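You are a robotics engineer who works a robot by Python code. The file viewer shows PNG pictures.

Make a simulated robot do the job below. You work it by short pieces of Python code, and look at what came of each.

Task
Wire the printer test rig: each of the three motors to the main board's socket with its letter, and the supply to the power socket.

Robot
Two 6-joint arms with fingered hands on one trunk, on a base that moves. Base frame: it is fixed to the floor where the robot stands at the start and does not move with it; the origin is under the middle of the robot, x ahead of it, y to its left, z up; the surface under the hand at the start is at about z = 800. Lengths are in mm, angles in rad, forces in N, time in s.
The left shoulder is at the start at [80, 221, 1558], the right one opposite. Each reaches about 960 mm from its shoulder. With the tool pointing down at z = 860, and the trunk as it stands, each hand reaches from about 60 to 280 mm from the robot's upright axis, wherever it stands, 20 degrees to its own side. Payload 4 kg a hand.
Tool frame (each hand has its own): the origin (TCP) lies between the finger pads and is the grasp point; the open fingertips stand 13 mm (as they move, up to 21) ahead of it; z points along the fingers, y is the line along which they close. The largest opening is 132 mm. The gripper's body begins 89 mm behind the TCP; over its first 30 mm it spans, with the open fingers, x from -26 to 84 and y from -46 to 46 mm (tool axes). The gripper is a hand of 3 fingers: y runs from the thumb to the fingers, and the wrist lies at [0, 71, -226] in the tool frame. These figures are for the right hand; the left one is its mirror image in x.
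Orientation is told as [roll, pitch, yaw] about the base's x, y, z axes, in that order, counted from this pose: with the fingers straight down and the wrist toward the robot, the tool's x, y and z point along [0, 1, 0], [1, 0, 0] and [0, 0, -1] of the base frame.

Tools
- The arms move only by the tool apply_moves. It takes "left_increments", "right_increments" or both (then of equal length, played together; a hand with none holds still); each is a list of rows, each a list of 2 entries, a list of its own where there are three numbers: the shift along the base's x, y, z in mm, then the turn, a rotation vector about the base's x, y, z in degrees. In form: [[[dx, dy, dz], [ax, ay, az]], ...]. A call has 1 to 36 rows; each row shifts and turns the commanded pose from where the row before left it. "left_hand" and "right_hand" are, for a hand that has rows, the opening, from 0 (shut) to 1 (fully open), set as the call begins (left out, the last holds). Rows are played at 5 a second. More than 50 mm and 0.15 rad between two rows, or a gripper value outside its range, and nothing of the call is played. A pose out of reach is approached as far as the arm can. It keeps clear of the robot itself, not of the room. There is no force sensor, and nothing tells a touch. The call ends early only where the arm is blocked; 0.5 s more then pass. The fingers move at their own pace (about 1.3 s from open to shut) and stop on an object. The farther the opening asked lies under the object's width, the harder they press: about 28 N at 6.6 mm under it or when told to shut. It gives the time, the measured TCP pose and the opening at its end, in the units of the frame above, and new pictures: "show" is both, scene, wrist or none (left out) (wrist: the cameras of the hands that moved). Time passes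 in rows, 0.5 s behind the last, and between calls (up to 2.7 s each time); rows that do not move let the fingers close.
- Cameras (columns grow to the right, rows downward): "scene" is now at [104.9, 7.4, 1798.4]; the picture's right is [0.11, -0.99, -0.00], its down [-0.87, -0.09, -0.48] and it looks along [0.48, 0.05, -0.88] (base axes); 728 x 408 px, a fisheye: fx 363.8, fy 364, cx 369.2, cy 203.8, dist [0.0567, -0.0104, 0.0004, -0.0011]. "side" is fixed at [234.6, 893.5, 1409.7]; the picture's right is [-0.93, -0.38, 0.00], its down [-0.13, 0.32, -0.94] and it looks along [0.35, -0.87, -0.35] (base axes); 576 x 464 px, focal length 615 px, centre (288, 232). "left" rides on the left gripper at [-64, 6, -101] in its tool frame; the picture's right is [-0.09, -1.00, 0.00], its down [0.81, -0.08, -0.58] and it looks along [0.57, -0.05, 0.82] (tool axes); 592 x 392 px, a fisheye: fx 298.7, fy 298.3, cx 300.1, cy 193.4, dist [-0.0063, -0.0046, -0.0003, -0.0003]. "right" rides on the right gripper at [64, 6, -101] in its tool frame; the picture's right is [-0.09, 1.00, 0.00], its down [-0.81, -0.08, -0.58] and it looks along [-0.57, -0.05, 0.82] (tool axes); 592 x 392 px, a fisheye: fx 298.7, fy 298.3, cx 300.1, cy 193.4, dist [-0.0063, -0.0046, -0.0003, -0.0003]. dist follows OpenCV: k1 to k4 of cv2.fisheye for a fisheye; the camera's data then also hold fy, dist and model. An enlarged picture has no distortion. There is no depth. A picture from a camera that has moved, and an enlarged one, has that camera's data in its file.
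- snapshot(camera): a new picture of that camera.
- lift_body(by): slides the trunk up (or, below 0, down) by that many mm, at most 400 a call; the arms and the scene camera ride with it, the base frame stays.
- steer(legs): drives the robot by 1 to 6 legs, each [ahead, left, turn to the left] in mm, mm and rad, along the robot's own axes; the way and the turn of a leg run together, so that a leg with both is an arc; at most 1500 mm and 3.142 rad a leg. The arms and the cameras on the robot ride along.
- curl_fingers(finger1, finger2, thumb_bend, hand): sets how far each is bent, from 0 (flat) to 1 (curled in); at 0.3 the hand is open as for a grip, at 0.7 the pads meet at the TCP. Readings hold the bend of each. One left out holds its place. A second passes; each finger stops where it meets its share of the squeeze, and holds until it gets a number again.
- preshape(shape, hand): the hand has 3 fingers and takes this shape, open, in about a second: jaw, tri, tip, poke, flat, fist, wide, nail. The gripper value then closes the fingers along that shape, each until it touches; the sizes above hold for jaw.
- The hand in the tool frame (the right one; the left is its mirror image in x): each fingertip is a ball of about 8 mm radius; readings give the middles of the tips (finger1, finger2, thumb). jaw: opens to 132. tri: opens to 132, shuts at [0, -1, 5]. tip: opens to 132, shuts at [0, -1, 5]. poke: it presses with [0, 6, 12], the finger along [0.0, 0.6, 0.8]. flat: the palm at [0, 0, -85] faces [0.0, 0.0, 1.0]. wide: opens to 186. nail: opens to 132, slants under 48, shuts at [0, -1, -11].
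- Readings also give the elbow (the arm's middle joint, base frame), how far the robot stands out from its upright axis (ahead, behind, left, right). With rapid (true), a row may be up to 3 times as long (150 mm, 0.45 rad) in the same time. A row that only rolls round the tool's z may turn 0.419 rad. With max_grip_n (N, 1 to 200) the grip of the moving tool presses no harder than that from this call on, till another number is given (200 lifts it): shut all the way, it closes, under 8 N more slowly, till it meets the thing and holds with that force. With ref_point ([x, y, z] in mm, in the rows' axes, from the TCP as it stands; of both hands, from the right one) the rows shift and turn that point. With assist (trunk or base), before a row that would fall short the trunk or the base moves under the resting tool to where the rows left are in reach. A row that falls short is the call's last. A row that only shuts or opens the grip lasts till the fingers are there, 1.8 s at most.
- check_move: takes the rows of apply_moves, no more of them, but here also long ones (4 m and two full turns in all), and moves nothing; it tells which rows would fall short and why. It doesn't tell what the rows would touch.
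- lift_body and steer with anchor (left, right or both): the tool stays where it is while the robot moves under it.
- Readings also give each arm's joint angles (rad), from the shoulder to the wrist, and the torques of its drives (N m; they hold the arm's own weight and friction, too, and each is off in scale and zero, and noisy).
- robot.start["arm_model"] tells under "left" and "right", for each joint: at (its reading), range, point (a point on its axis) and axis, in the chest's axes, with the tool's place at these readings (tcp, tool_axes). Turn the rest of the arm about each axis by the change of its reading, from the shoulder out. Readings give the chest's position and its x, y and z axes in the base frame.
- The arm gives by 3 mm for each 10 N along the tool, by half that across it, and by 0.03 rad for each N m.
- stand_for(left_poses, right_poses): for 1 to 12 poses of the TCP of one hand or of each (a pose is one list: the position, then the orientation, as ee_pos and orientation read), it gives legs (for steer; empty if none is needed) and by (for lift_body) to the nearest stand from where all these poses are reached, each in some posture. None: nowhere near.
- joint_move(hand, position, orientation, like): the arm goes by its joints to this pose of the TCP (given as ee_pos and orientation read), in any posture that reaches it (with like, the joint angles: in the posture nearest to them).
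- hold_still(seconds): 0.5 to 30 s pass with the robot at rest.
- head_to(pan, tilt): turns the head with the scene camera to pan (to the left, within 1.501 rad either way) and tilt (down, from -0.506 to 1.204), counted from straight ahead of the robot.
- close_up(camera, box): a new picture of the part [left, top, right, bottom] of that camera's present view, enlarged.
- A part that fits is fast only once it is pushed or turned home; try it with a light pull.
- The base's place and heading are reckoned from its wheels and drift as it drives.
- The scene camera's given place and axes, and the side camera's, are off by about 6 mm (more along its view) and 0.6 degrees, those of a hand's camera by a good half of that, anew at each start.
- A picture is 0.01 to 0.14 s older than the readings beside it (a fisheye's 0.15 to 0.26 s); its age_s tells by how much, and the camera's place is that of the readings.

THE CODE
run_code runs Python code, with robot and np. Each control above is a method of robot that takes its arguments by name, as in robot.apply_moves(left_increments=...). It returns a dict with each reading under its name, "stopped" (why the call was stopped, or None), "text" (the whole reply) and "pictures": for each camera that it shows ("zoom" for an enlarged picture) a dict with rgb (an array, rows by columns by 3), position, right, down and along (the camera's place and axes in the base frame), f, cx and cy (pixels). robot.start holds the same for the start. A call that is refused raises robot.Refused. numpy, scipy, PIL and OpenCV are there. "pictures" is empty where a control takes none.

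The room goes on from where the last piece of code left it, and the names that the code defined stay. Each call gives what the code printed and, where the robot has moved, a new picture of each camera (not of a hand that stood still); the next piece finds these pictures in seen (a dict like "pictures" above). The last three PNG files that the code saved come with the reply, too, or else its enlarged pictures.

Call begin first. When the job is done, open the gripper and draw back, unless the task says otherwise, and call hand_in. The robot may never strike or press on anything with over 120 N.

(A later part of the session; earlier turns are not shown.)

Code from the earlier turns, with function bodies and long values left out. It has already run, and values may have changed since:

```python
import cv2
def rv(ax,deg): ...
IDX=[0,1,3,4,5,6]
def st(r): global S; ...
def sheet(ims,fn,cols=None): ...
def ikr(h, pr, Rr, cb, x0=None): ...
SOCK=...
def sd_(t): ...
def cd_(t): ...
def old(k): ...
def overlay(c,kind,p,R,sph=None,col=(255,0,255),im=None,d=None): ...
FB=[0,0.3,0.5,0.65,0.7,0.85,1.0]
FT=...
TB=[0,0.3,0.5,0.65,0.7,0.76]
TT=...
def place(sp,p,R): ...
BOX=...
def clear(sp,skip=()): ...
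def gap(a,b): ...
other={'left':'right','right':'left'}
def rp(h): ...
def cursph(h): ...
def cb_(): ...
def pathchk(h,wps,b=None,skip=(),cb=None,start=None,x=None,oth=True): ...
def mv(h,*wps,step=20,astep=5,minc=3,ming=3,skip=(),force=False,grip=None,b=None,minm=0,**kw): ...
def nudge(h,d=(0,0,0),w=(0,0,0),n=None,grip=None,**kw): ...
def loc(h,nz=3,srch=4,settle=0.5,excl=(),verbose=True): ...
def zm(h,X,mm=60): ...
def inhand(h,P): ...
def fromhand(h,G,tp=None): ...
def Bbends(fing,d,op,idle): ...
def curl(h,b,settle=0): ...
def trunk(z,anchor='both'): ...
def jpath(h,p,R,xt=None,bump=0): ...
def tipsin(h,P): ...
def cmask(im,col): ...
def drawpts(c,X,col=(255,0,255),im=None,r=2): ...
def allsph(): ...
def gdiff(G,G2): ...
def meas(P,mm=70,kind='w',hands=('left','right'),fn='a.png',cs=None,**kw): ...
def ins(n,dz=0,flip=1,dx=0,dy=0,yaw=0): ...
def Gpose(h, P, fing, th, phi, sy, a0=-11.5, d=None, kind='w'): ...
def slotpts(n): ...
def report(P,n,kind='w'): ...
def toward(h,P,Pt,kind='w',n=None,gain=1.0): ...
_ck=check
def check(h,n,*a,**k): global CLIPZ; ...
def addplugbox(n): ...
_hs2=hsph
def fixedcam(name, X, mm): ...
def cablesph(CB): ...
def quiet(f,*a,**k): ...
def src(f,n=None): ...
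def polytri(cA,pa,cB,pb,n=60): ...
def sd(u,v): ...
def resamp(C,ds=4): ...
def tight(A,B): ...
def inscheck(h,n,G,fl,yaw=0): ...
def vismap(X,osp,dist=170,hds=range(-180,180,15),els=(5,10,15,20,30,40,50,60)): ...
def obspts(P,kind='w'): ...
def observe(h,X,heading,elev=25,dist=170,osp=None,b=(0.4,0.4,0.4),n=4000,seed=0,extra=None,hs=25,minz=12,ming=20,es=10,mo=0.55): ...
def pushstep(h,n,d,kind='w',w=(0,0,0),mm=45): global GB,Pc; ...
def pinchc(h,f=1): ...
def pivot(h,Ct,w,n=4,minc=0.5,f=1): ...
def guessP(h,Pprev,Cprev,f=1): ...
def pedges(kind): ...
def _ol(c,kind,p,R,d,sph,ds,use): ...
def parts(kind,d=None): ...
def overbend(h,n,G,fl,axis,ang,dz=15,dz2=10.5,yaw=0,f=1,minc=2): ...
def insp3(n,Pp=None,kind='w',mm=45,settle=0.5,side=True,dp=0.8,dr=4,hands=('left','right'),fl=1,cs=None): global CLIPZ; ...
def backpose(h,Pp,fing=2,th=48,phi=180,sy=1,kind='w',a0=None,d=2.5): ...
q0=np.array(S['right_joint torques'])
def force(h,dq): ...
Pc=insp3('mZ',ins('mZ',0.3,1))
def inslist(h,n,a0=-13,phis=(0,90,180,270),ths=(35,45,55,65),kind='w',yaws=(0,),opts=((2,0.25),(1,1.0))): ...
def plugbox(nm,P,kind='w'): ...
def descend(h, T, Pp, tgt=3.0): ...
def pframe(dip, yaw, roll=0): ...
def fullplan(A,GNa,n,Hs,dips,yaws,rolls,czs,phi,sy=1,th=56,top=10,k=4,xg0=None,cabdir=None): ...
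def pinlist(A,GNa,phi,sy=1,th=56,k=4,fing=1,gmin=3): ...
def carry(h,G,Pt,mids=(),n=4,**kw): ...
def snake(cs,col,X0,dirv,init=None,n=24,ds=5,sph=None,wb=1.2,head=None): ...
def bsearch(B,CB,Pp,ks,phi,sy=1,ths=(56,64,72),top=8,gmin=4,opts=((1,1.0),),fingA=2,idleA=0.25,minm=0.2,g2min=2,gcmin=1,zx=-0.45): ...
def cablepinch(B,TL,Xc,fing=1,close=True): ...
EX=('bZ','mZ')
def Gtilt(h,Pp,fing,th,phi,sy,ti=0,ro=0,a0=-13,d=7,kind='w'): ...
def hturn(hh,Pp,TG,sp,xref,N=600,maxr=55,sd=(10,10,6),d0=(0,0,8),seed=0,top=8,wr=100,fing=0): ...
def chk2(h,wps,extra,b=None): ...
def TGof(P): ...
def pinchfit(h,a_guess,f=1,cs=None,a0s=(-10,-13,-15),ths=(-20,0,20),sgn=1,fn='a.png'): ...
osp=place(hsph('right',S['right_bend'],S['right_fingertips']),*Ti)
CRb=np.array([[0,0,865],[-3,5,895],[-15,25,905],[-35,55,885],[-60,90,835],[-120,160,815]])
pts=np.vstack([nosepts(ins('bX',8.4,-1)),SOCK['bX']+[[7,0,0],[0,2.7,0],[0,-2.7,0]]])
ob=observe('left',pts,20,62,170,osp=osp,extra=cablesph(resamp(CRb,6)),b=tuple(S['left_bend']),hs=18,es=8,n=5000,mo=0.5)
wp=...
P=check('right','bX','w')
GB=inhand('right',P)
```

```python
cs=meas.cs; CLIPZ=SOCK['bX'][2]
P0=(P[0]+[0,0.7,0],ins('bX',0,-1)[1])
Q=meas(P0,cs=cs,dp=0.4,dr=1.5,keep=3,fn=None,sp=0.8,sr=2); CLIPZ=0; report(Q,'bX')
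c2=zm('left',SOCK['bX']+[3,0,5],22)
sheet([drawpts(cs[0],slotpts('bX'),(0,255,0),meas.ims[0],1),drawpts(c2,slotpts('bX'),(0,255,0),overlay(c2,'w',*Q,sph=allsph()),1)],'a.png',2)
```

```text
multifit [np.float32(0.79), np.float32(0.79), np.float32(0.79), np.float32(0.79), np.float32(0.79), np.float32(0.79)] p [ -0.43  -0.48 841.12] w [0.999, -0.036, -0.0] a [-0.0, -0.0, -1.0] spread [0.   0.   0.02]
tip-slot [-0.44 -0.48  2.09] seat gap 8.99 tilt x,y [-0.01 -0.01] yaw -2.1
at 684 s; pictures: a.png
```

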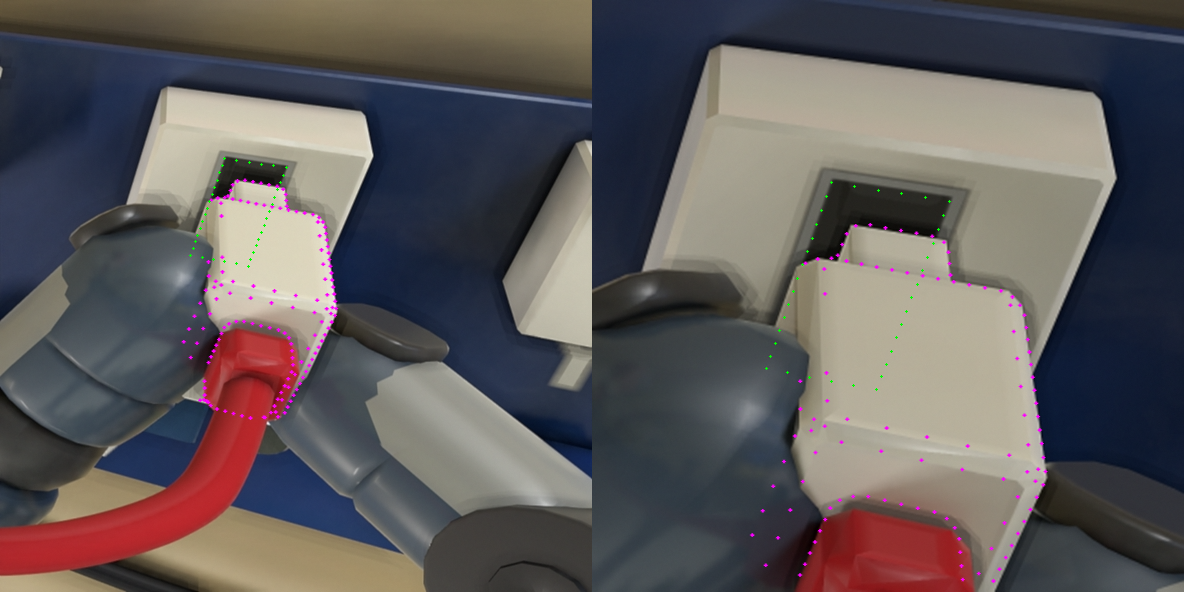

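```python
def check2(h,n,kind='w',mm=45,G=None,settle=0.5,dr=2,sr=2.5):
    global CLIPZ,GB
    ex=tuple(set((n,)+EX)); loc(h,verbose=False,settle=settle,excl=ex); loc(other[h],settle=0,verbose=False,excl=ex); G=G or GB; Pp=fromhand(h,G); ctr=Pp[0]-4*Pp[1][:,2]
    cs=[zm(k,ctr,mm) for k in('left','right')]; CLIPZ=SOCK[n][2]
    try: Q=meas(Pp,kind=kind,cs=cs,dp=0.5,dr=dr,keep=3,fn=None,sp=0.9,sr=sr)
    finally: CLIPZ=0
    sheet([drawpts(c,slotpts(n),(0,255,0),im,1) for c,im in zip(cs,meas.ims)],'a.png'); report(Q,n,kind); print('in hand',*gdiff(G,inhand(h,Q))); GB=inhand(h,Q); return Q
P=Q; GB=inhand('right',P)
toward('right',P,ins('bX',8.2,-1),gain=0.85); P=check2('right','bX')
```

```text
nudge [ 0.51  0.42 -0.79] [ 0.01 -0.01  2.07]
multifit [np.float32(0.81), np.float32(0.81), np.float32(0.81), np.float32(0.8), np.float32(0.8), np.float32(0.8)] p [  0.41  -0.37 839.94] w [1.0, 0.017, -0.001] a [-0.002, 0.006, -1.0] spread [0.   0.01 0.03]
tip-slot [ 0.4  -0.33  0.91] seat gap 7.81 tilt x,y [-0.09  0.35] yaw 1.0
in hand [0.06 0.24 0.1 ] [ 0.33  0.06 -1.46]
at 685 s; pictures: scene, side, a.png
```

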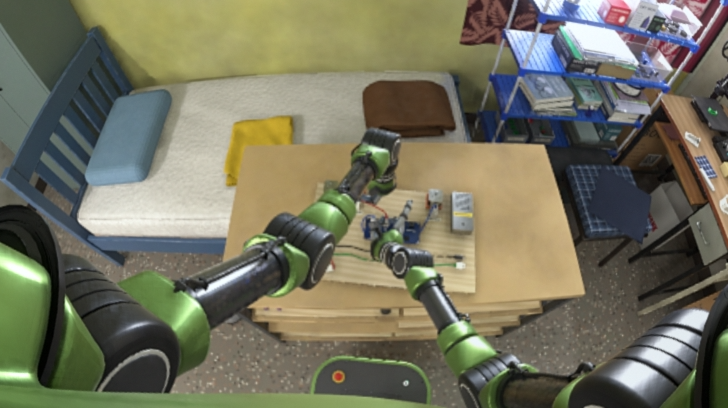

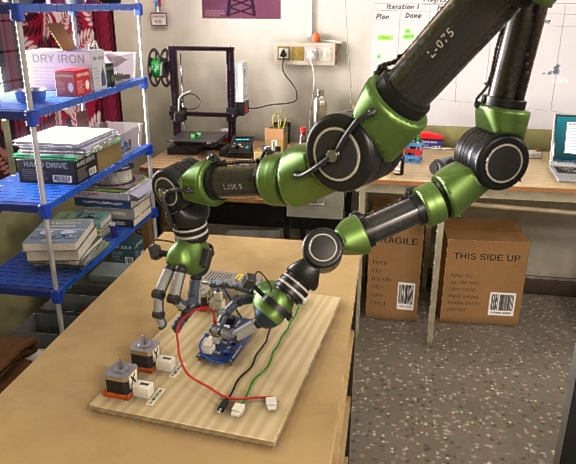

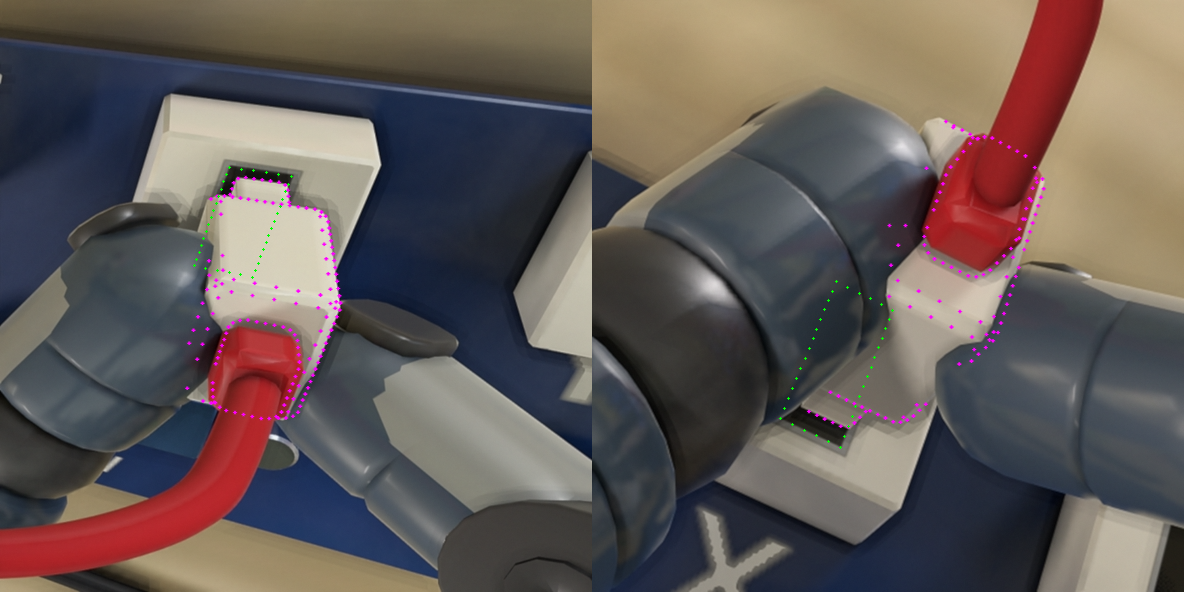

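```python
def pushstep(h,n,d,kind='w',w=(0,0,0),mm=45,rows=3):
    global Pc
    nudge(h,d,w,n=rows); Pc=check2(h,n,kind,mm=mm,dr=4,sr=5); print('F',force(h,np.array(S[h+'_joint torques'])-q0),S[h+'_fingertips'][1:] ,S[h+'_bend']); return Pc
nudge('right',[-0.3,0.3,0],[0,0,-0.5],n=1); q0=np.array(S['right_joint torques'])
P=pushstep('right','bX',[0,0,-3.2])
```

```text
multifit [np.float32(0.79), np.float32(0.79), np.float32(0.78), np.float32(0.78), np.float32(0.78), np.float32(0.78)] p [ -0.58   0.12 838.38] w [1.0, -0.015, 0.021] a [0.021, -0.002, -1.0] spread [0.05 0.01 0.02]
tip-slot [-0.43  0.11 -0.65] seat gap 6.25 tilt x,y [ 1.23 -0.12] yaw -0.9
in hand [-0.01 -0.07 -0.22] [-0.52  0.87  1.4 ]
F [-2.71 -0.44  0.36] [[-12.2, 2.6, 0.3], [0.5, -11.7, 6.3]] [0.25, 0.73, 0.7]
at 687 s; pictures: scene, side, a.png
```

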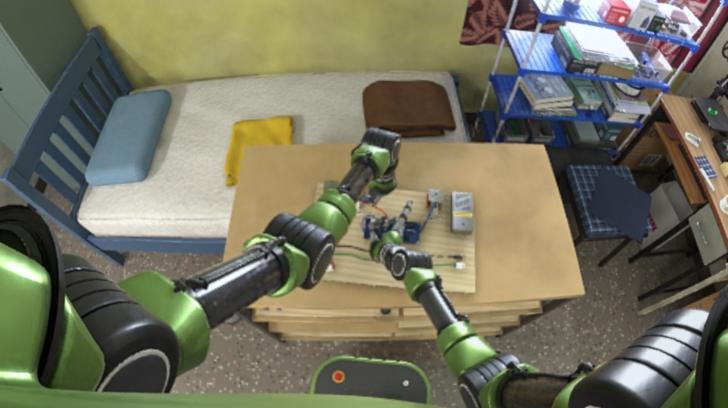

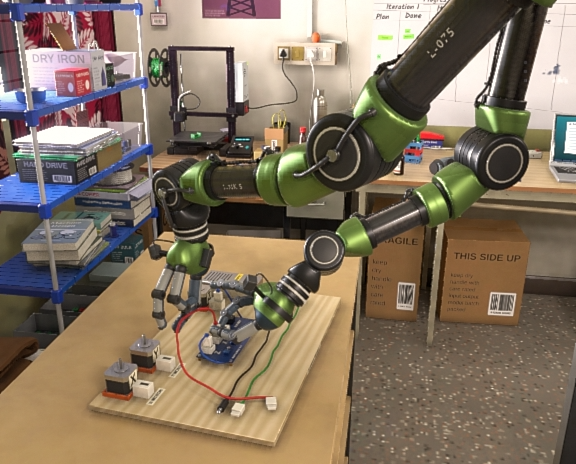

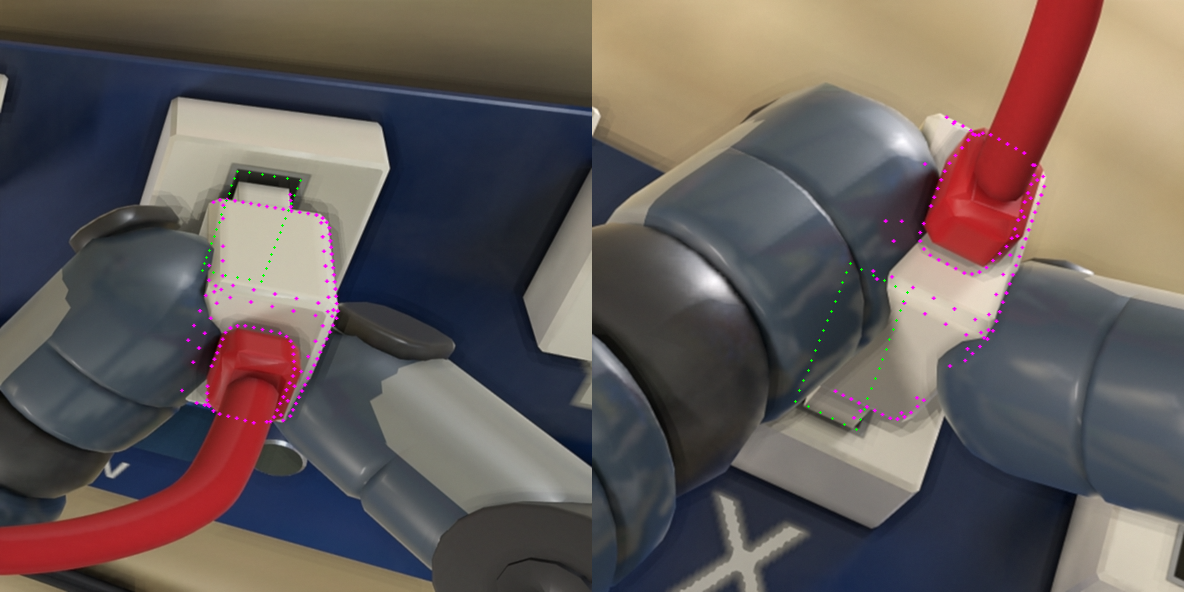

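```python
P=pushstep('right','bX',[0.7,0,-2.5])
```

```text
multifit [np.float32(0.8), np.float32(0.8), np.float32(0.8), np.float32(0.8), np.float32(0.8), np.float32(0.8)] p [  0.4    0.05 837.34] w [1.0, -0.014, -0.014] a [-0.014, 0.011, -1.0] spread [0.03 0.02 0.02]
tip-slot [ 0.3   0.12 -1.69] seat gap 5.21 tilt x,y [-0.77  0.62] yaw -0.8
in hand [-0.4   0.15 -0.51] [ 0.78 -2.15 -0.05]
F [ 0.5  -1.04 -3.87] [[-12.2, 2.6, 0.3], [0.5, -11.7, 6.3]] [0.25, 0.73, 0.7]
at 689 s; pictures: scene, side, a.png
```

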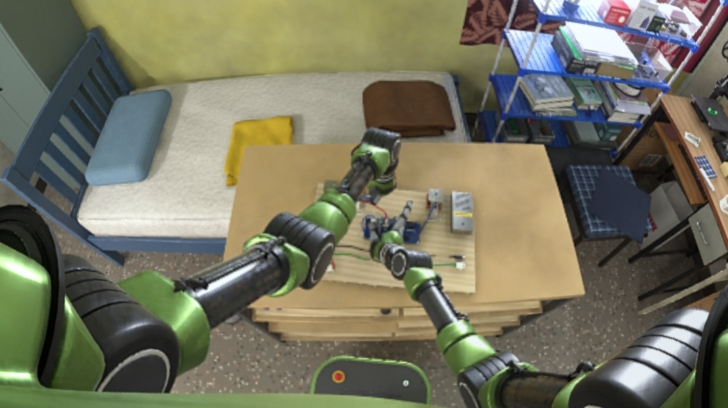

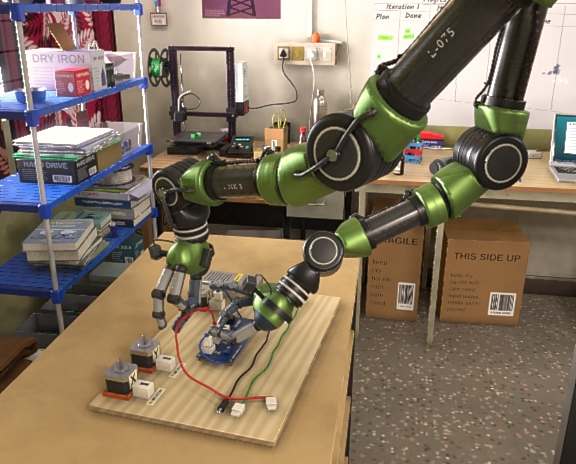

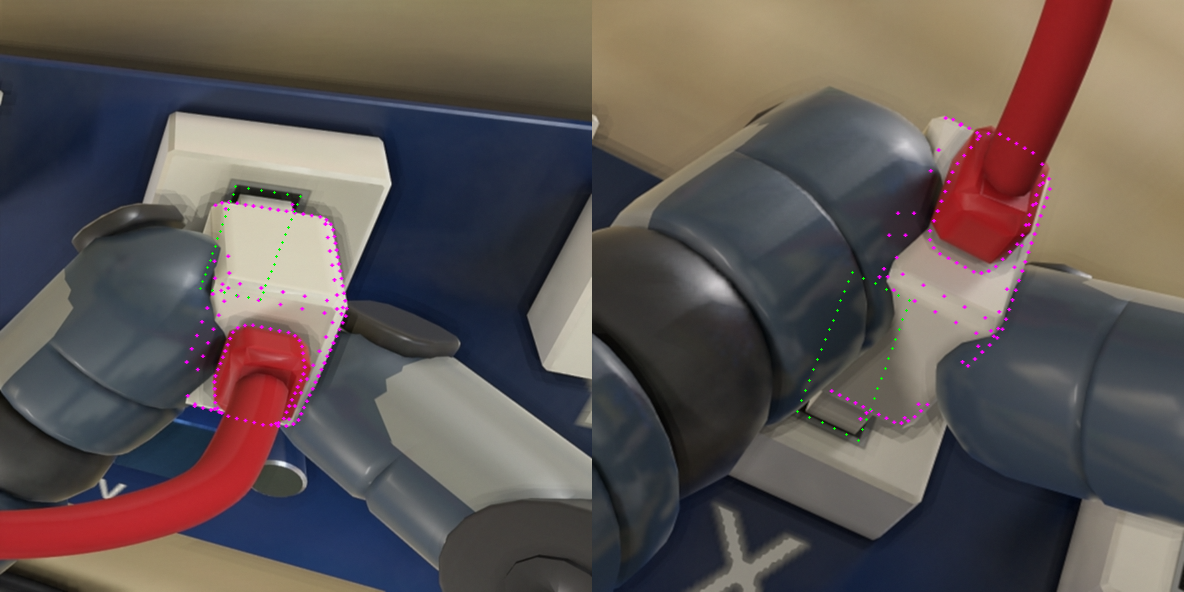

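```python
P=pushstep('right','bX',[-0.2,0,-6.5])
```

```text
multifit [np.float32(0.83), np.float32(0.82), np.float32(0.82), np.float32(0.82), np.float32(0.82), np.float32(0.82)] p [  0.39   0.1  832.73] w [1.0, -0.001, 0.002] a [0.002, 0.002, -1.0] spread [0.17 0.02 0.16]
tip-slot [ 0.4   0.12 -6.3 ] seat gap 0.6 tilt x,y [0.1  0.11] yaw -0.1
in hand [ 0.47  1.07 -1.11] [-0.53  0.84 -0.77]
F [ 0.14 -1.65 -6.24] [[-12.2, 2.6, 0.3], [-0.1, -11.5, 5.1]] [0.25, 0.73, 0.7]
at 690 s; pictures: scene, right, side, a.png
```

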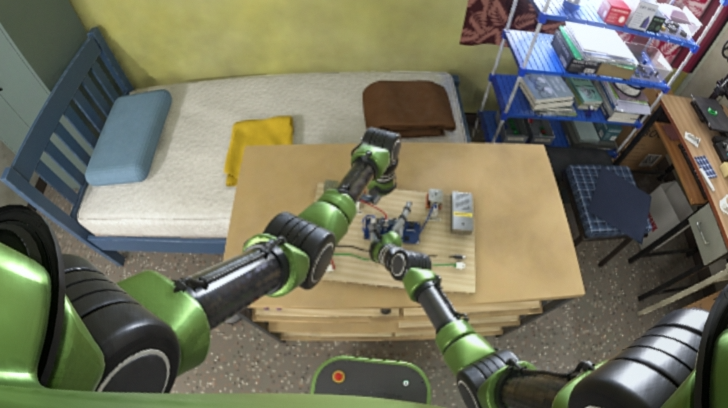

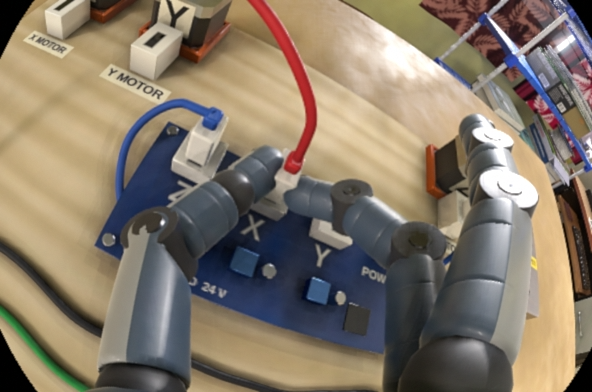

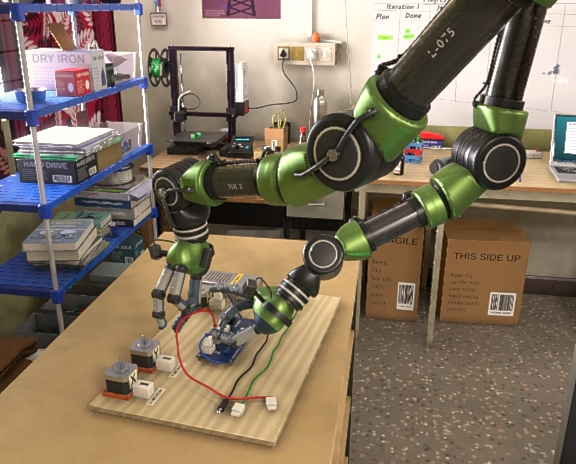

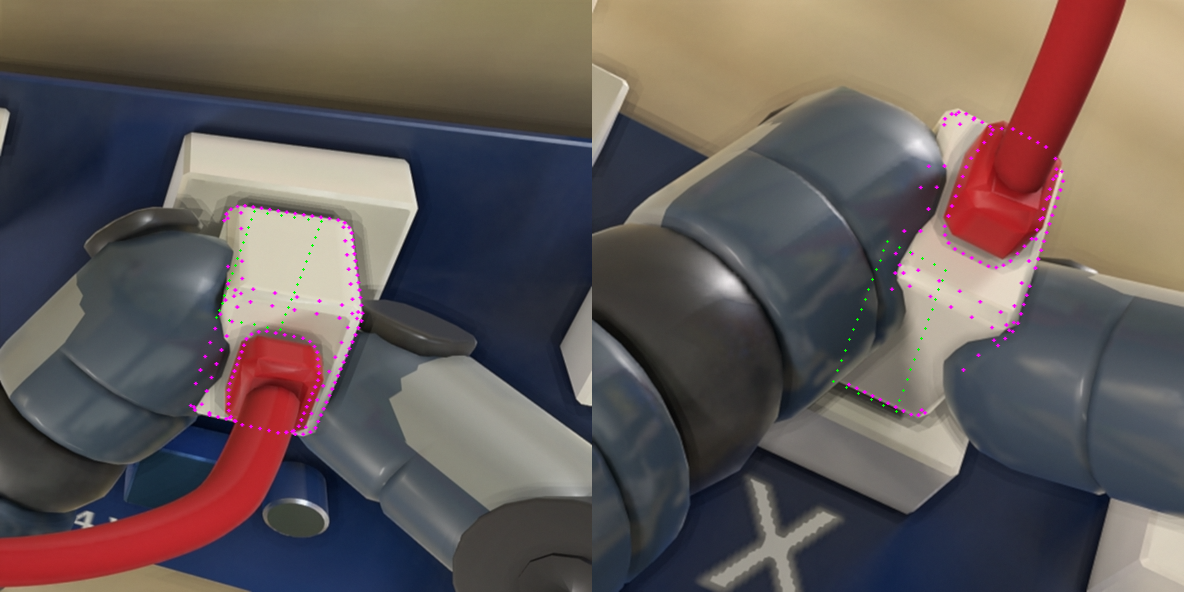

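```python
P=pushstep('right','bX',[-0.2,0,-4.5])
```

```text
multifit [np.float32(0.83), np.float32(0.82), np.float32(0.82), np.float32(0.82), np.float32(0.82), np.float32(0.82)] p [  0.37   0.03 831.66] w [1.0, 0.017, 0.001] a [0.001, 0.003, -1.0] spread [0.15 0.01 0.12]
tip-slot [ 0.37  0.05 -7.37] seat gap -0.47 tilt x,y [0.07 0.17] yaw 1.0
in hand [-0.23  0.37 -1.07] [-0.04 -0.23 -1.05]
F [  3.69  -0.16 -13.35] [[-11.9, 4.2, -0.2], [0.1, -9.9, 4.8]] [0.25, 0.73, 0.7]
at 692 s; pictures: scene, side, a.png
```

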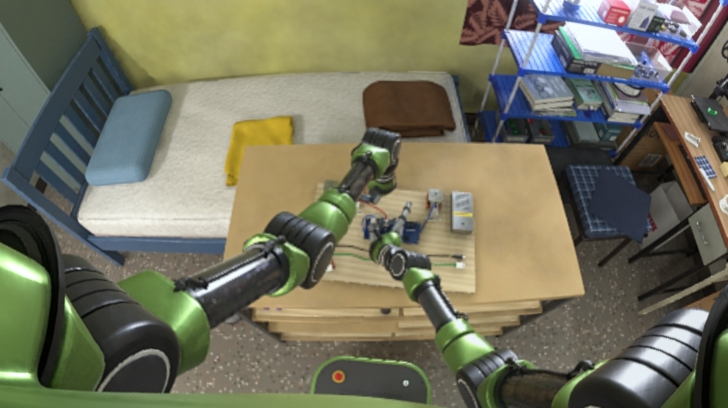

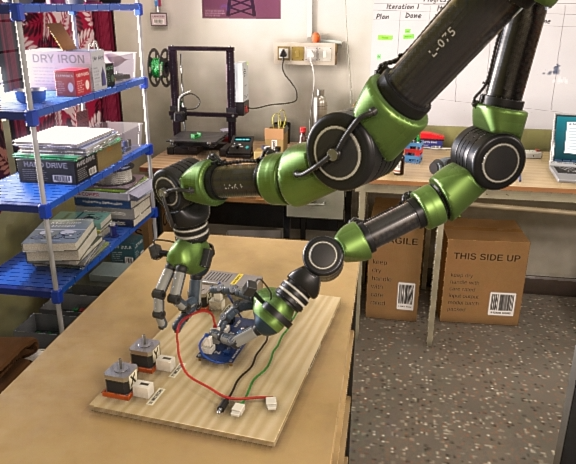

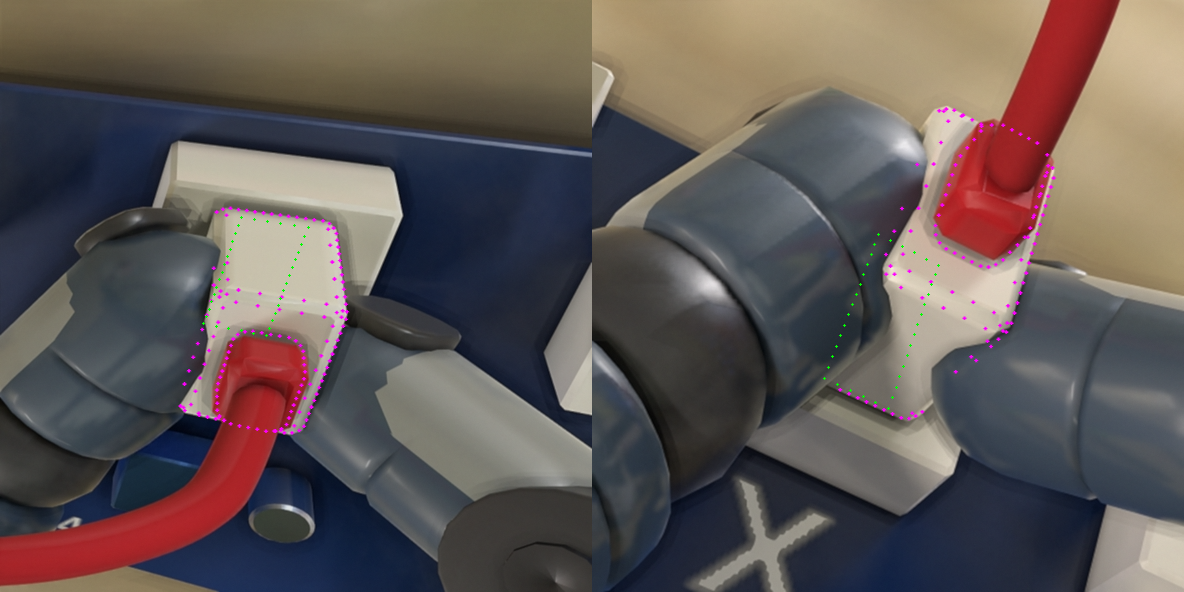

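```python
nudge('right',[0,0,-1.5],n=2); print(force('right',np.array(S['right_joint torques'])-q0))
nudge('right',[0,0,7],n=3); print(force('right',np.array(S['right_joint torques'])-q0))
P=pushstep('right','bX',[0,0,2.5])
```

```text
[  5.05  -0.72 -16.42]
[-2.84 -4.98  1.39]
multifit [np.float32(0.83), np.float32(0.82), np.float32(0.82), np.float32(0.82), np.float32(0.82), np.float32(0.82)] p [  0.16   0.09 831.79] w [1.0, 0.004, 0.01] a [0.01, -0.014, -1.0] spread [0.14 0.05 0.11]
tip-slot [ 0.22 -0.01 -7.24] seat gap -0.34 tilt x,y [ 0.55 -0.81] yaw 0.2
in hand [ 0.02 -1.38  1.9 ] [-0.52  0.99  0.71]
F [ 0.08 -1.75  5.41] [[-12.2, 2.3, -0.6], [-0.4, -12.7, 6.1]] [0.25, 0.73, 0.7]
at 695 s; pictures: scene, side, a.png
```

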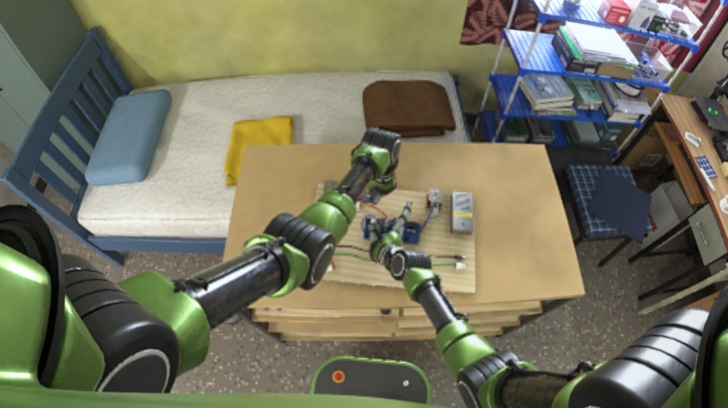

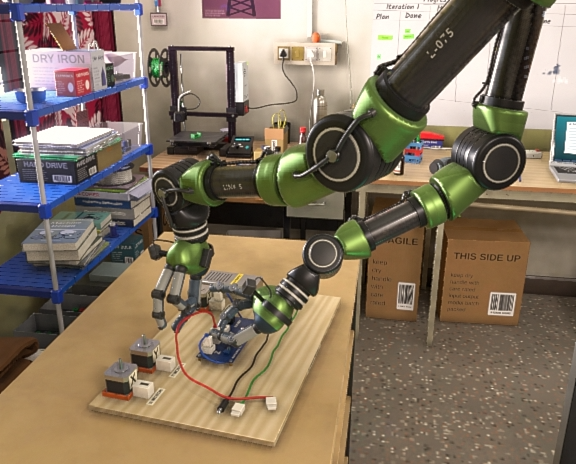

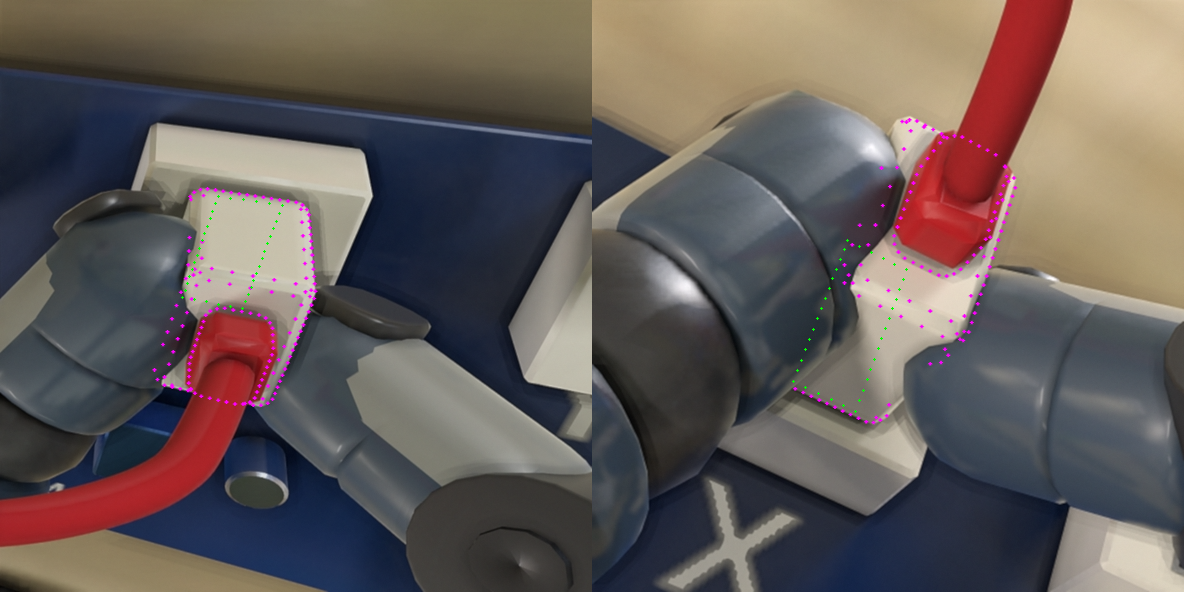

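```python
nudge('right',[0,0,-3.5],n=2); b=Bbends(2,10,1.5,0.25); print(b)
loc('right',excl=EX+('bX',),verbose=False); p,R=rp('right'); print(clear(place(_hs2('right',b),p,R)))
curl('right',[None,b[1],b[2]],0.5)
p,R=rp('right'); print(tipsin('right',P))
wp=[(p-R[:,2]*8+[0,0,2],R),(p-R[:,2]*35+[0,-2,10],R)]
print(pathchk('right',wp)); mv('right',*wp,step=5,minc=-1)
EX=('bZ','mZ','bX'); Q=insp3('bX',fl=-1)
```

```text
[0.25, 0.6726954060562, 0.6736478918914488]
(0.6, 'bX')
curl right [0.25, 0.67, 0.64] [[11.2, 78.8, 2.5], [-12.3, 13.0, 4.3], [-0.7, -21.6, 5.9]]
[[ 25.18  59.24 -64.33]
 [ -0.3   18.99 -12.96]
 [ -4.46 -16.29  -3.89]]
(0.855, (0.4, 'bX'), 56.3, array([-0.53, -0.09,  1.34,  0.49, -0.48,  0.79]))
mv right margin 0.855 clear (0.4, 'bX') gap 56.3 err [-0.35  0.27 -1.67] 0.1
side off [1.22 2.62 0.  ] 12 [0.71 0.45 0.  ]
multifit [np.float32(0.81), np.float32(0.81), np.float32(0.81), np.float32(0.81), np.float32(0.81), np.float32(0.81)] p [  0.     0.06 832.01] w [1.0, 0.019, -0.009] a [-0.009, -0.002, -1.0] spread [0.09 0.   0.03]
tip-slot [-0.07  0.05 -7.03] seat gap -0.13 tilt x,y [-0.53 -0.13] yaw 1.1
at 701 s; pictures: scene, right, side, a.png
```

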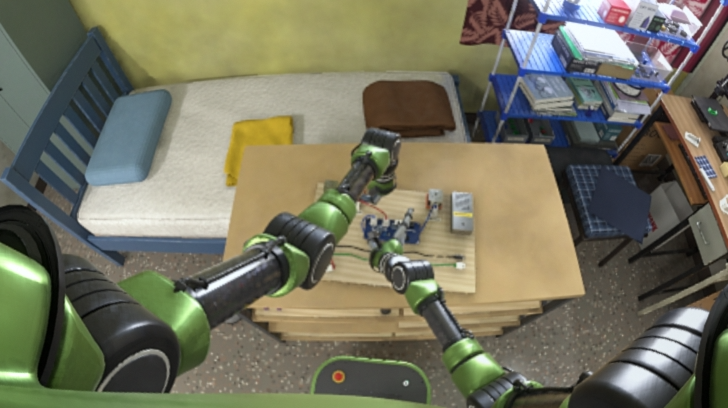

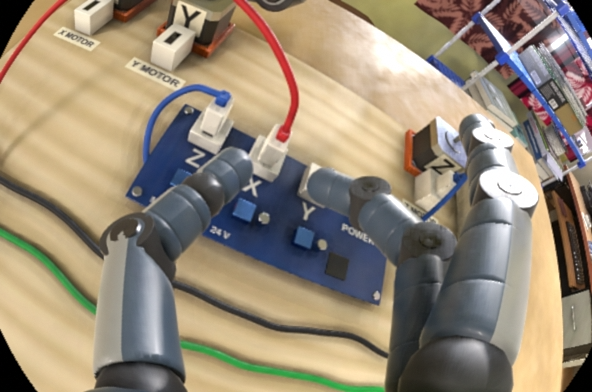

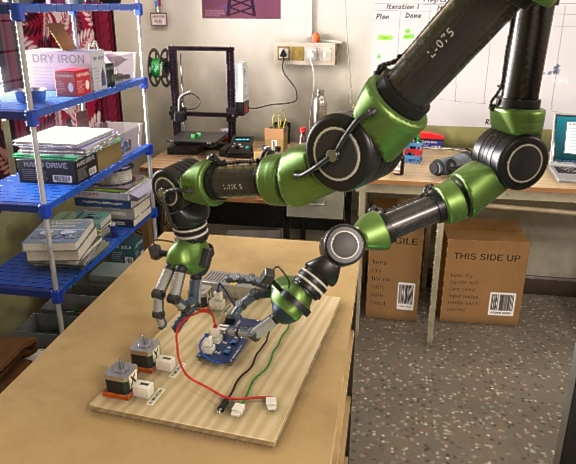

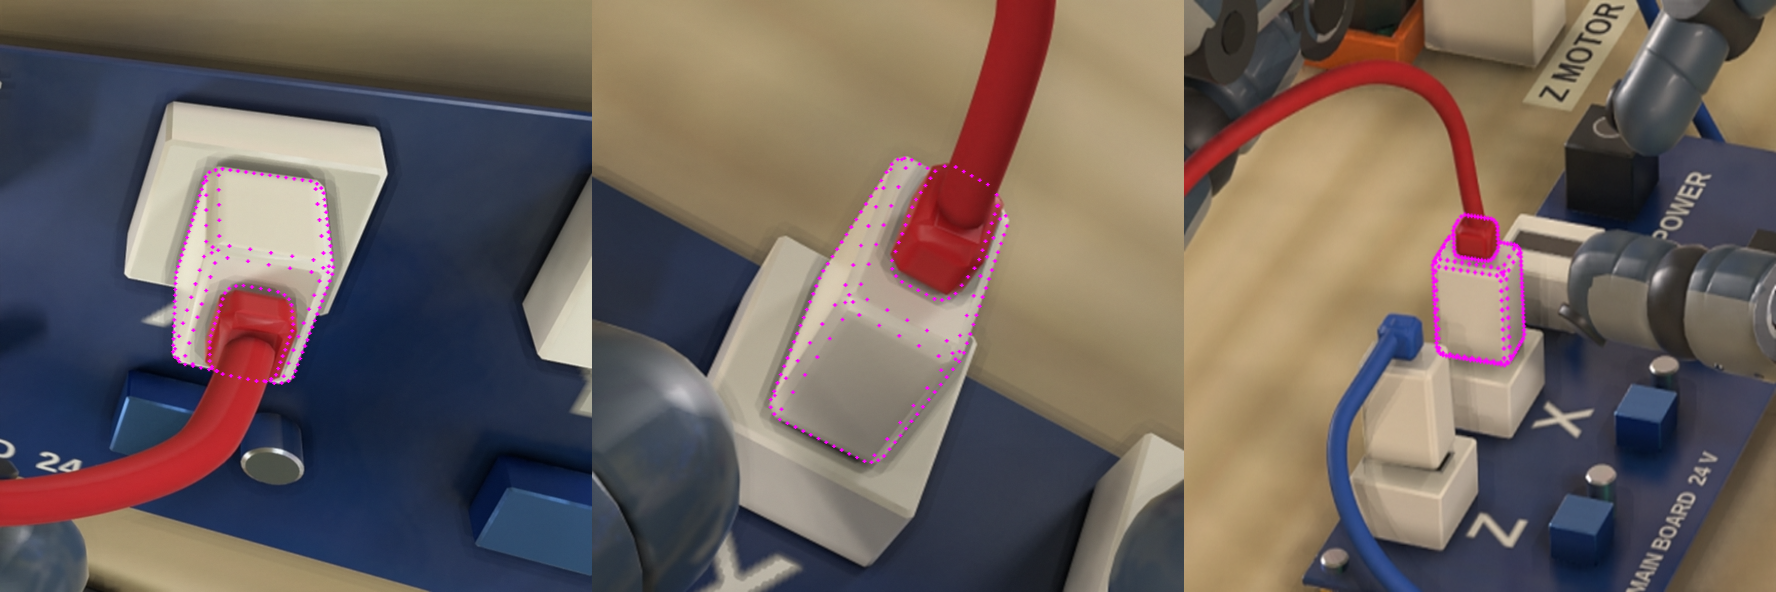

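```python
addplugbox('bX'); print({k:BOX[k] for k in('plugbZ','relbZ','loopZ','loopZ2')})
QZ=insp3('bZ',fl=-1,dr=6)
```

```text
{'plugbZ': (np.float64(-7.97867291322727), np.float64(8.02132708677273), np.float64(29.475595997130966), np.float64(42.47559599713097), np.float64(832.0575434204603), np.float64(850.5575434204603)), 'relbZ': (-4.5, 4.5, 33, 43, 832, 858), 'loopZ': (-6, 14, 40, 72, 812, 858), 'loopZ2': (-38, 0, 58, 73, 812, 835)}
side off [1.02 2.77 0.  ] 12 [0.7  0.44 0.  ]
multifit [np.float32(0.82), np.float32(0.82), np.float32(0.82), np.float32(0.82), np.float32(0.82), np.float32(0.82)] p [  0.3   36.01 832.76] w [0.998, -0.001, -0.059] a [-0.059, -0.005, -0.998] spread [0.01 0.   0.  ]
tip-slot [-0.12  0.   -6.19] seat gap 0.7 tilt x,y [-3.36 -0.26] yaw -0.0
at 702 s; pictures: scene, side, a.png
```

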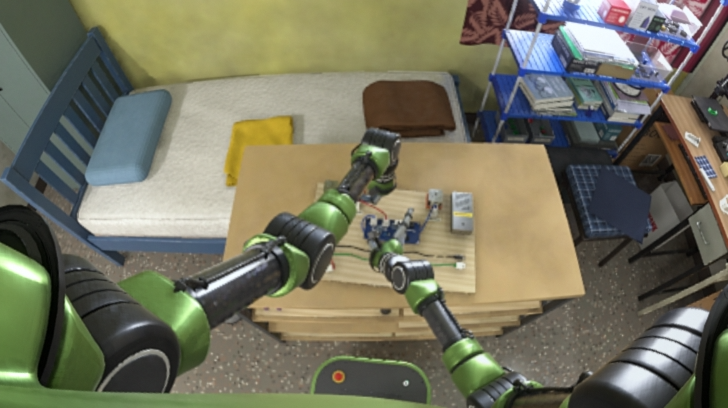

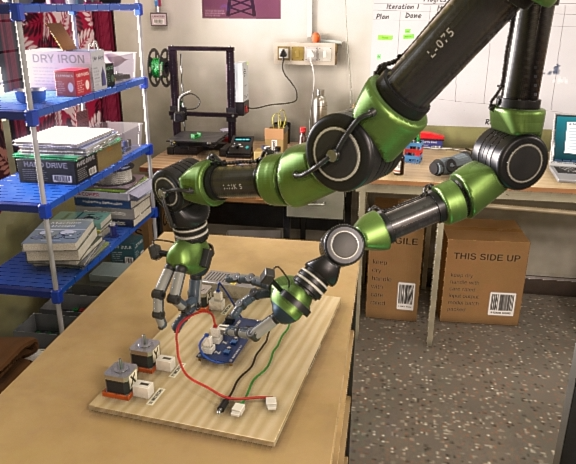

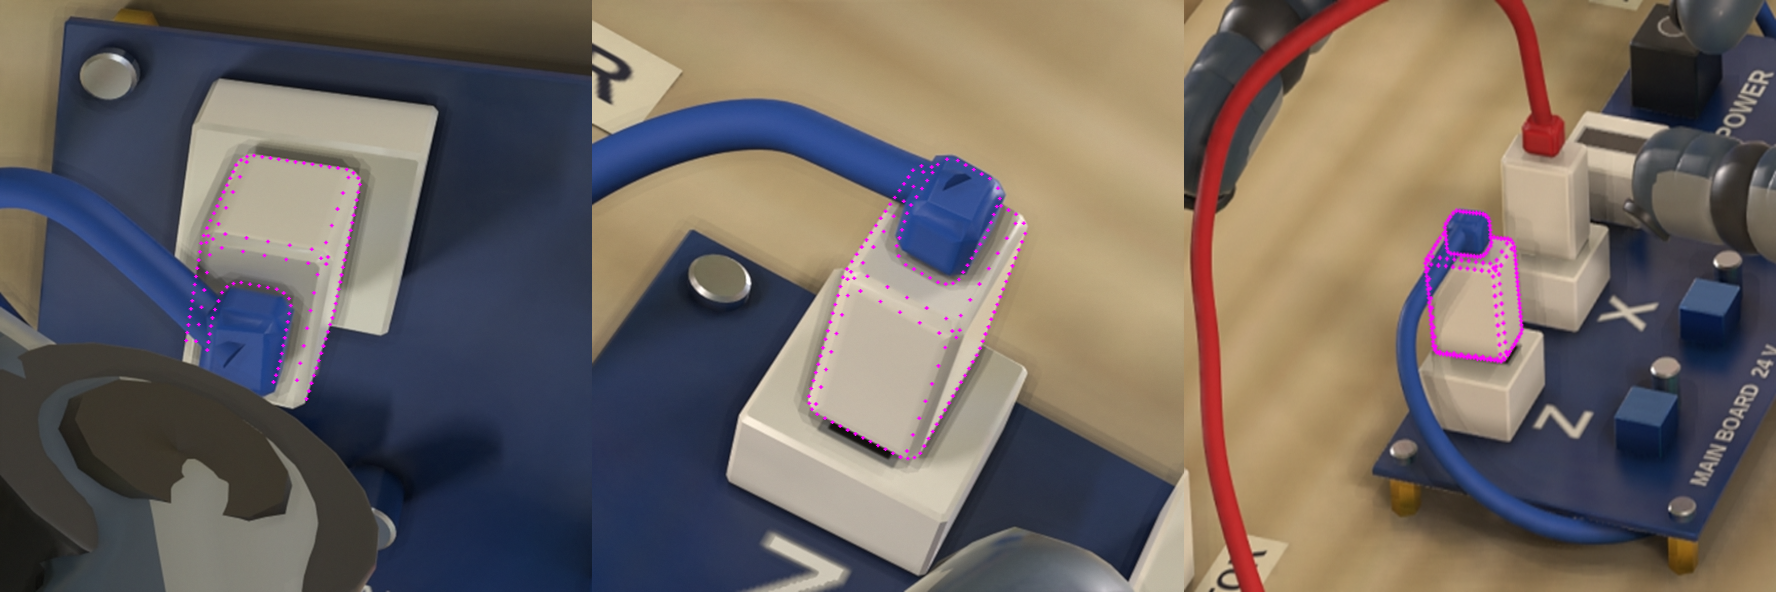

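```python
sk=('plugbZ','relbZ','loopZ')
for th in (50,56,62):
  for yw in (-10,0,10):
    Pz=ins('bZ',0.7,-1,yaw=yw); T=Gpose('right',Pz,2,th,0,1,a0=-11.5,d=6)[:2]
    print(th,yw,[min(clear(place(_hs2('right',Bbends(2,10,op,0.25)),T[0]-T[1][:,2]*k,T[1]),sk) for k in (0,8,16,25)) for op in (-2,2.5)],gap(place(_hs2('right',Bbends(2,10,2,0.25)),*T),cursph('left')).round(1))
print(S['right_fingertips'])
cs=[zm('left',np.array([0,60,880.]),200),zm('right',np.array([0,60,880.]),200),fixedcam('side',np.array([-40,80,860.]),300)]
CRr=snake(cs,'r',SOCK['bX']+[0,0,24],[0,0,1],init=np.array([[1,3,875],[5,15,893],[10,45,895],[5,90,865],[-30,125,830],[-70,135,817],[-110,128,818],[-150,125,816]]),n=60,ds=5,sph=allsph()); print(CRr[::4])
sheet([drawpts(c,CRr,(0,255,255)) for c in cs],'a.png',3)
```

```text
Traceback (most recent call last):
  File "code254", line 5, in <module>
    print(th,yw,[min(clear(place(_hs2('right',Bbends(2,10,op,0.25)),T[0]-T[1][:,2]*k,T[1]),sk) for k in (0,8,16,25)) for op in (-2,2.5)],gap(place(_hs2('right',Bbends(2,10,2,0.25)),*T),cursph('left')).round(1))
                                                                                                                                         ^^^^^^^^^^^^^^^^^^^^^^^^^^^^^^^^^^^^^^^^^^^^^^^^^^^^^^^^^^^^^^^^^^^^^
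AttributeError: 'float' object has no attribute 'round'
at 702 s; pictures: none, as the robot has not moved
```

```python
for th in (50,56,62):
  for yw in (-10,0,10):
    Pz=ins('bZ',0.7,-1,yaw=yw); T=Gpose('right',Pz,2,th,0,1,a0=-11.5,d=6)[:2]
    print(th,yw,[min(clear(place(_hs2('right',Bbends(2,10,op,0.25)),T[0]-T[1][:,2]*k,T[1]),sk) for k in (0,8,16,25)) for op in (-2,2.5)],round(gap(place(_hs2('right',Bbends(2,10,2,0.25)),*T),cursph('left')),1))
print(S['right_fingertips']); src(cmask)
cs=[zm('left',np.array([0,60,880.]),200),zm('right',np.array([0,60,880.]),200),fixedcam('side',np.array([-40,80,860.]),300)]
sheet([c['rgb'] for c in cs],'a.png',3)
```

```text
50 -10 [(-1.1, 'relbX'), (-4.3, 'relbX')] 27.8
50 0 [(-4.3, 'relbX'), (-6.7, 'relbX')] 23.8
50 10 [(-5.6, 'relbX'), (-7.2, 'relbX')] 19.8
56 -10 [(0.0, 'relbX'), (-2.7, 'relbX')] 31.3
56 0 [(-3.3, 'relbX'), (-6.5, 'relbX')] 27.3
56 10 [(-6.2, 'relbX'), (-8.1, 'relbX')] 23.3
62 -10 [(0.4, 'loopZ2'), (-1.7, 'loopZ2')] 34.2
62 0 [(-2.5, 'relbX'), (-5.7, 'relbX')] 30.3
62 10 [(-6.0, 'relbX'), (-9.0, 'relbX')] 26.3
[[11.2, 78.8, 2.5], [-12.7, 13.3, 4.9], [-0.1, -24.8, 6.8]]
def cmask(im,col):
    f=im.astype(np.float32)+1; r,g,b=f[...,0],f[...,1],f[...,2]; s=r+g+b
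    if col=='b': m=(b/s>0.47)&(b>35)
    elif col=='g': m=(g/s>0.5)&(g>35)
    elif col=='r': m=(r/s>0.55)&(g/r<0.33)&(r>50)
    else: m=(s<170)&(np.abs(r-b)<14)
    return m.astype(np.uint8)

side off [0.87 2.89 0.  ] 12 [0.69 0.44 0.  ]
at 702 s; pictures: a.png
```

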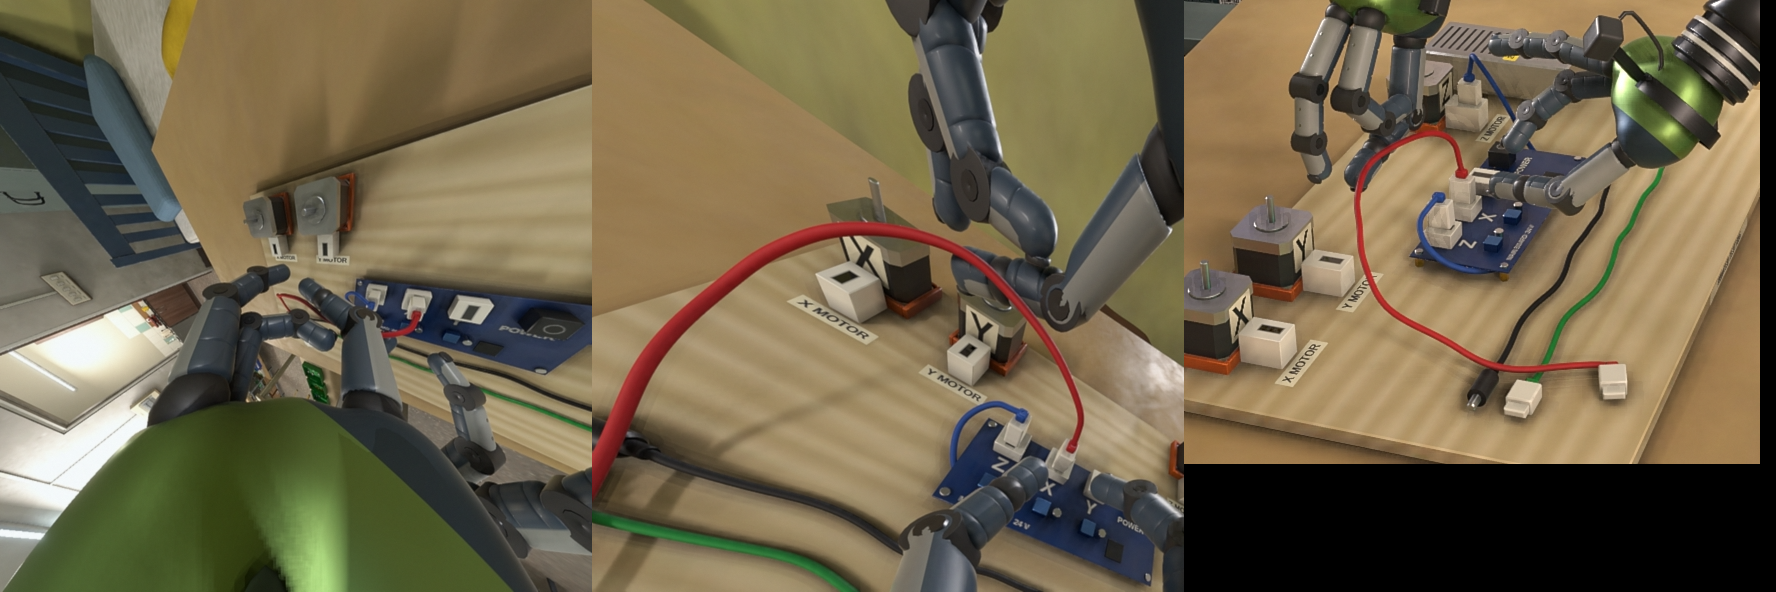

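```python
CRr=snake(cs,'r',SOCK['bX']+[0,0,24],[0,0,1],init=np.array([[1,3,875],[5,15,893],[10,45,895],[5,90,865],[-30,125,830],[-70,135,817],[-110,128,818],[-150,125,816]]),n=60,ds=5,sph=allsph()); print(CRr[::4])
sheet([drawpts(c,CRr,(0,255,255)) for c in cs],'a.png',3)
def tippose(h,f,b,X,z,y):
    z=np.array(z,float); z/=np.linalg.norm(z); y=np.array(y,float); y-=z*(y@z); y/=np.linalg.norm(y); R=np.array([np.cross(y,z),y,z]).T
    s=1 if h=='right' else -1; B_,T_=(FB,FT) if f<2 else (TB,TT); tp=np.array([[12*s,-12*s,0][f],np.interp(b[f],B_,T_[:,4]),np.interp(b[f],B_,T_[:,5])])
    return np.array(X,float)-R@tp,R
b=[0.25,0.3,0.62]; X=np.array([-0.5,36,864.5])
for th in (35,45,55):
  for ro in (0,15,30):
    z=np.array([sd_(th),0,-cd_(th)]); y=rv(z,-ro)@np.array([0,-1,0.]); T=tippose('right',2,b,X,z,y); q=place(_hs2('right',b),*T)
    print(th,ro,y,clear(q,sk),round(gap(q,cablesph(CRr)),1),round(gap(q,cursph('left')),1),ikr('right',*T,cb_(),np.array(S['right_joint angles'])[IDX]))
```

```text
snake cost 1838.0 visible 114
[[   0.     -0.    856.13]
 [   1.63    4.69  873.77]
 [   2.46   16.06  888.17]
 [   5.11   31.3   898.63]
 [  15.07   46.87  900.29]
 [  28.62   60.17  898.36]
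 [  26.01   57.33  896.89]
 [  19.68   54.05  899.84]
 [  19.65   70.    904.25]
 [  14.96   96.38  902.37]
 [ -19.51  142.75  872.67]
 [ -51.16  164.61  843.66]
 [ -68.93  165.16  831.81]
 [ -85.86  159.61  822.43]
 [-104.76  153.96  818.71]
 [ -98.79  149.61  825.25]]
35 0 [ 0. -1.  0.] (14.2, 'bP') 17.1 -19.8 (array([-0.44,  0.08,  1.27,  0.69, -0.66,  1.39]), np.float64(0.9737063619443012))
35 15 [ 0.21 -0.97  0.15] (21.9, 'bZ') 18.9 -25.9 (array([-0.43,  0.13,  1.26,  0.62, -0.86,  1.24]), np.float64(0.9622239508821429))
35 30 [ 0.41 -0.87  0.29] (21.6, 'bZ') 19.5 -18.4 (array([-0.43,  0.18,  1.24,  0.53, -1.03,  1.11]), np.float64(0.9361540454213726))
45 0 [ 0. -1.  0.] (13.1, 'bP') 19.3 2.6 (array([-0.48,  0.03,  1.25,  0.81, -0.46,  1.17]), np.float64(0.9547268834339291))
45 15 [ 0.18 -0.97  0.18] (22.5, 'bZ') 19.7 -2.6 (array([-0.47,  0.06,  1.27,  0.64, -0.65,  1.12]), np.float64(0.973953700035789))
45 30 [ 0.35 -0.87  0.35] (22.2, 'bZ') 19.7 2.3 (array([-0.47,  0.1 ,  1.28,  0.5 , -0.84,  1.04]), np.float64(0.9770383392758792))
55 0 [ 0. -1.  0.] (12.0, 'bP') 19.7 25.6 (array([-0.51,  0.01,  1.18,  1.22, -0.27,  0.67]), np.float64(0.8832428973885447))
55 15 [ 0.15 -0.97  0.21] (22.9, 'relbX') 19.7 21.1 (array([-0.5 ,  0.02,  1.23,  0.74, -0.44,  0.92]), np.float64(0.9341030455991473))
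55 30 [ 0.29 -0.87  0.41] (22.9, 'relbX') 19.7 24.6 (array([-0.51,  0.04,  1.27,  0.49, -0.62,  0.96]), np.float64(0.9653666665015115))
at 702 s; pictures: a.png
```

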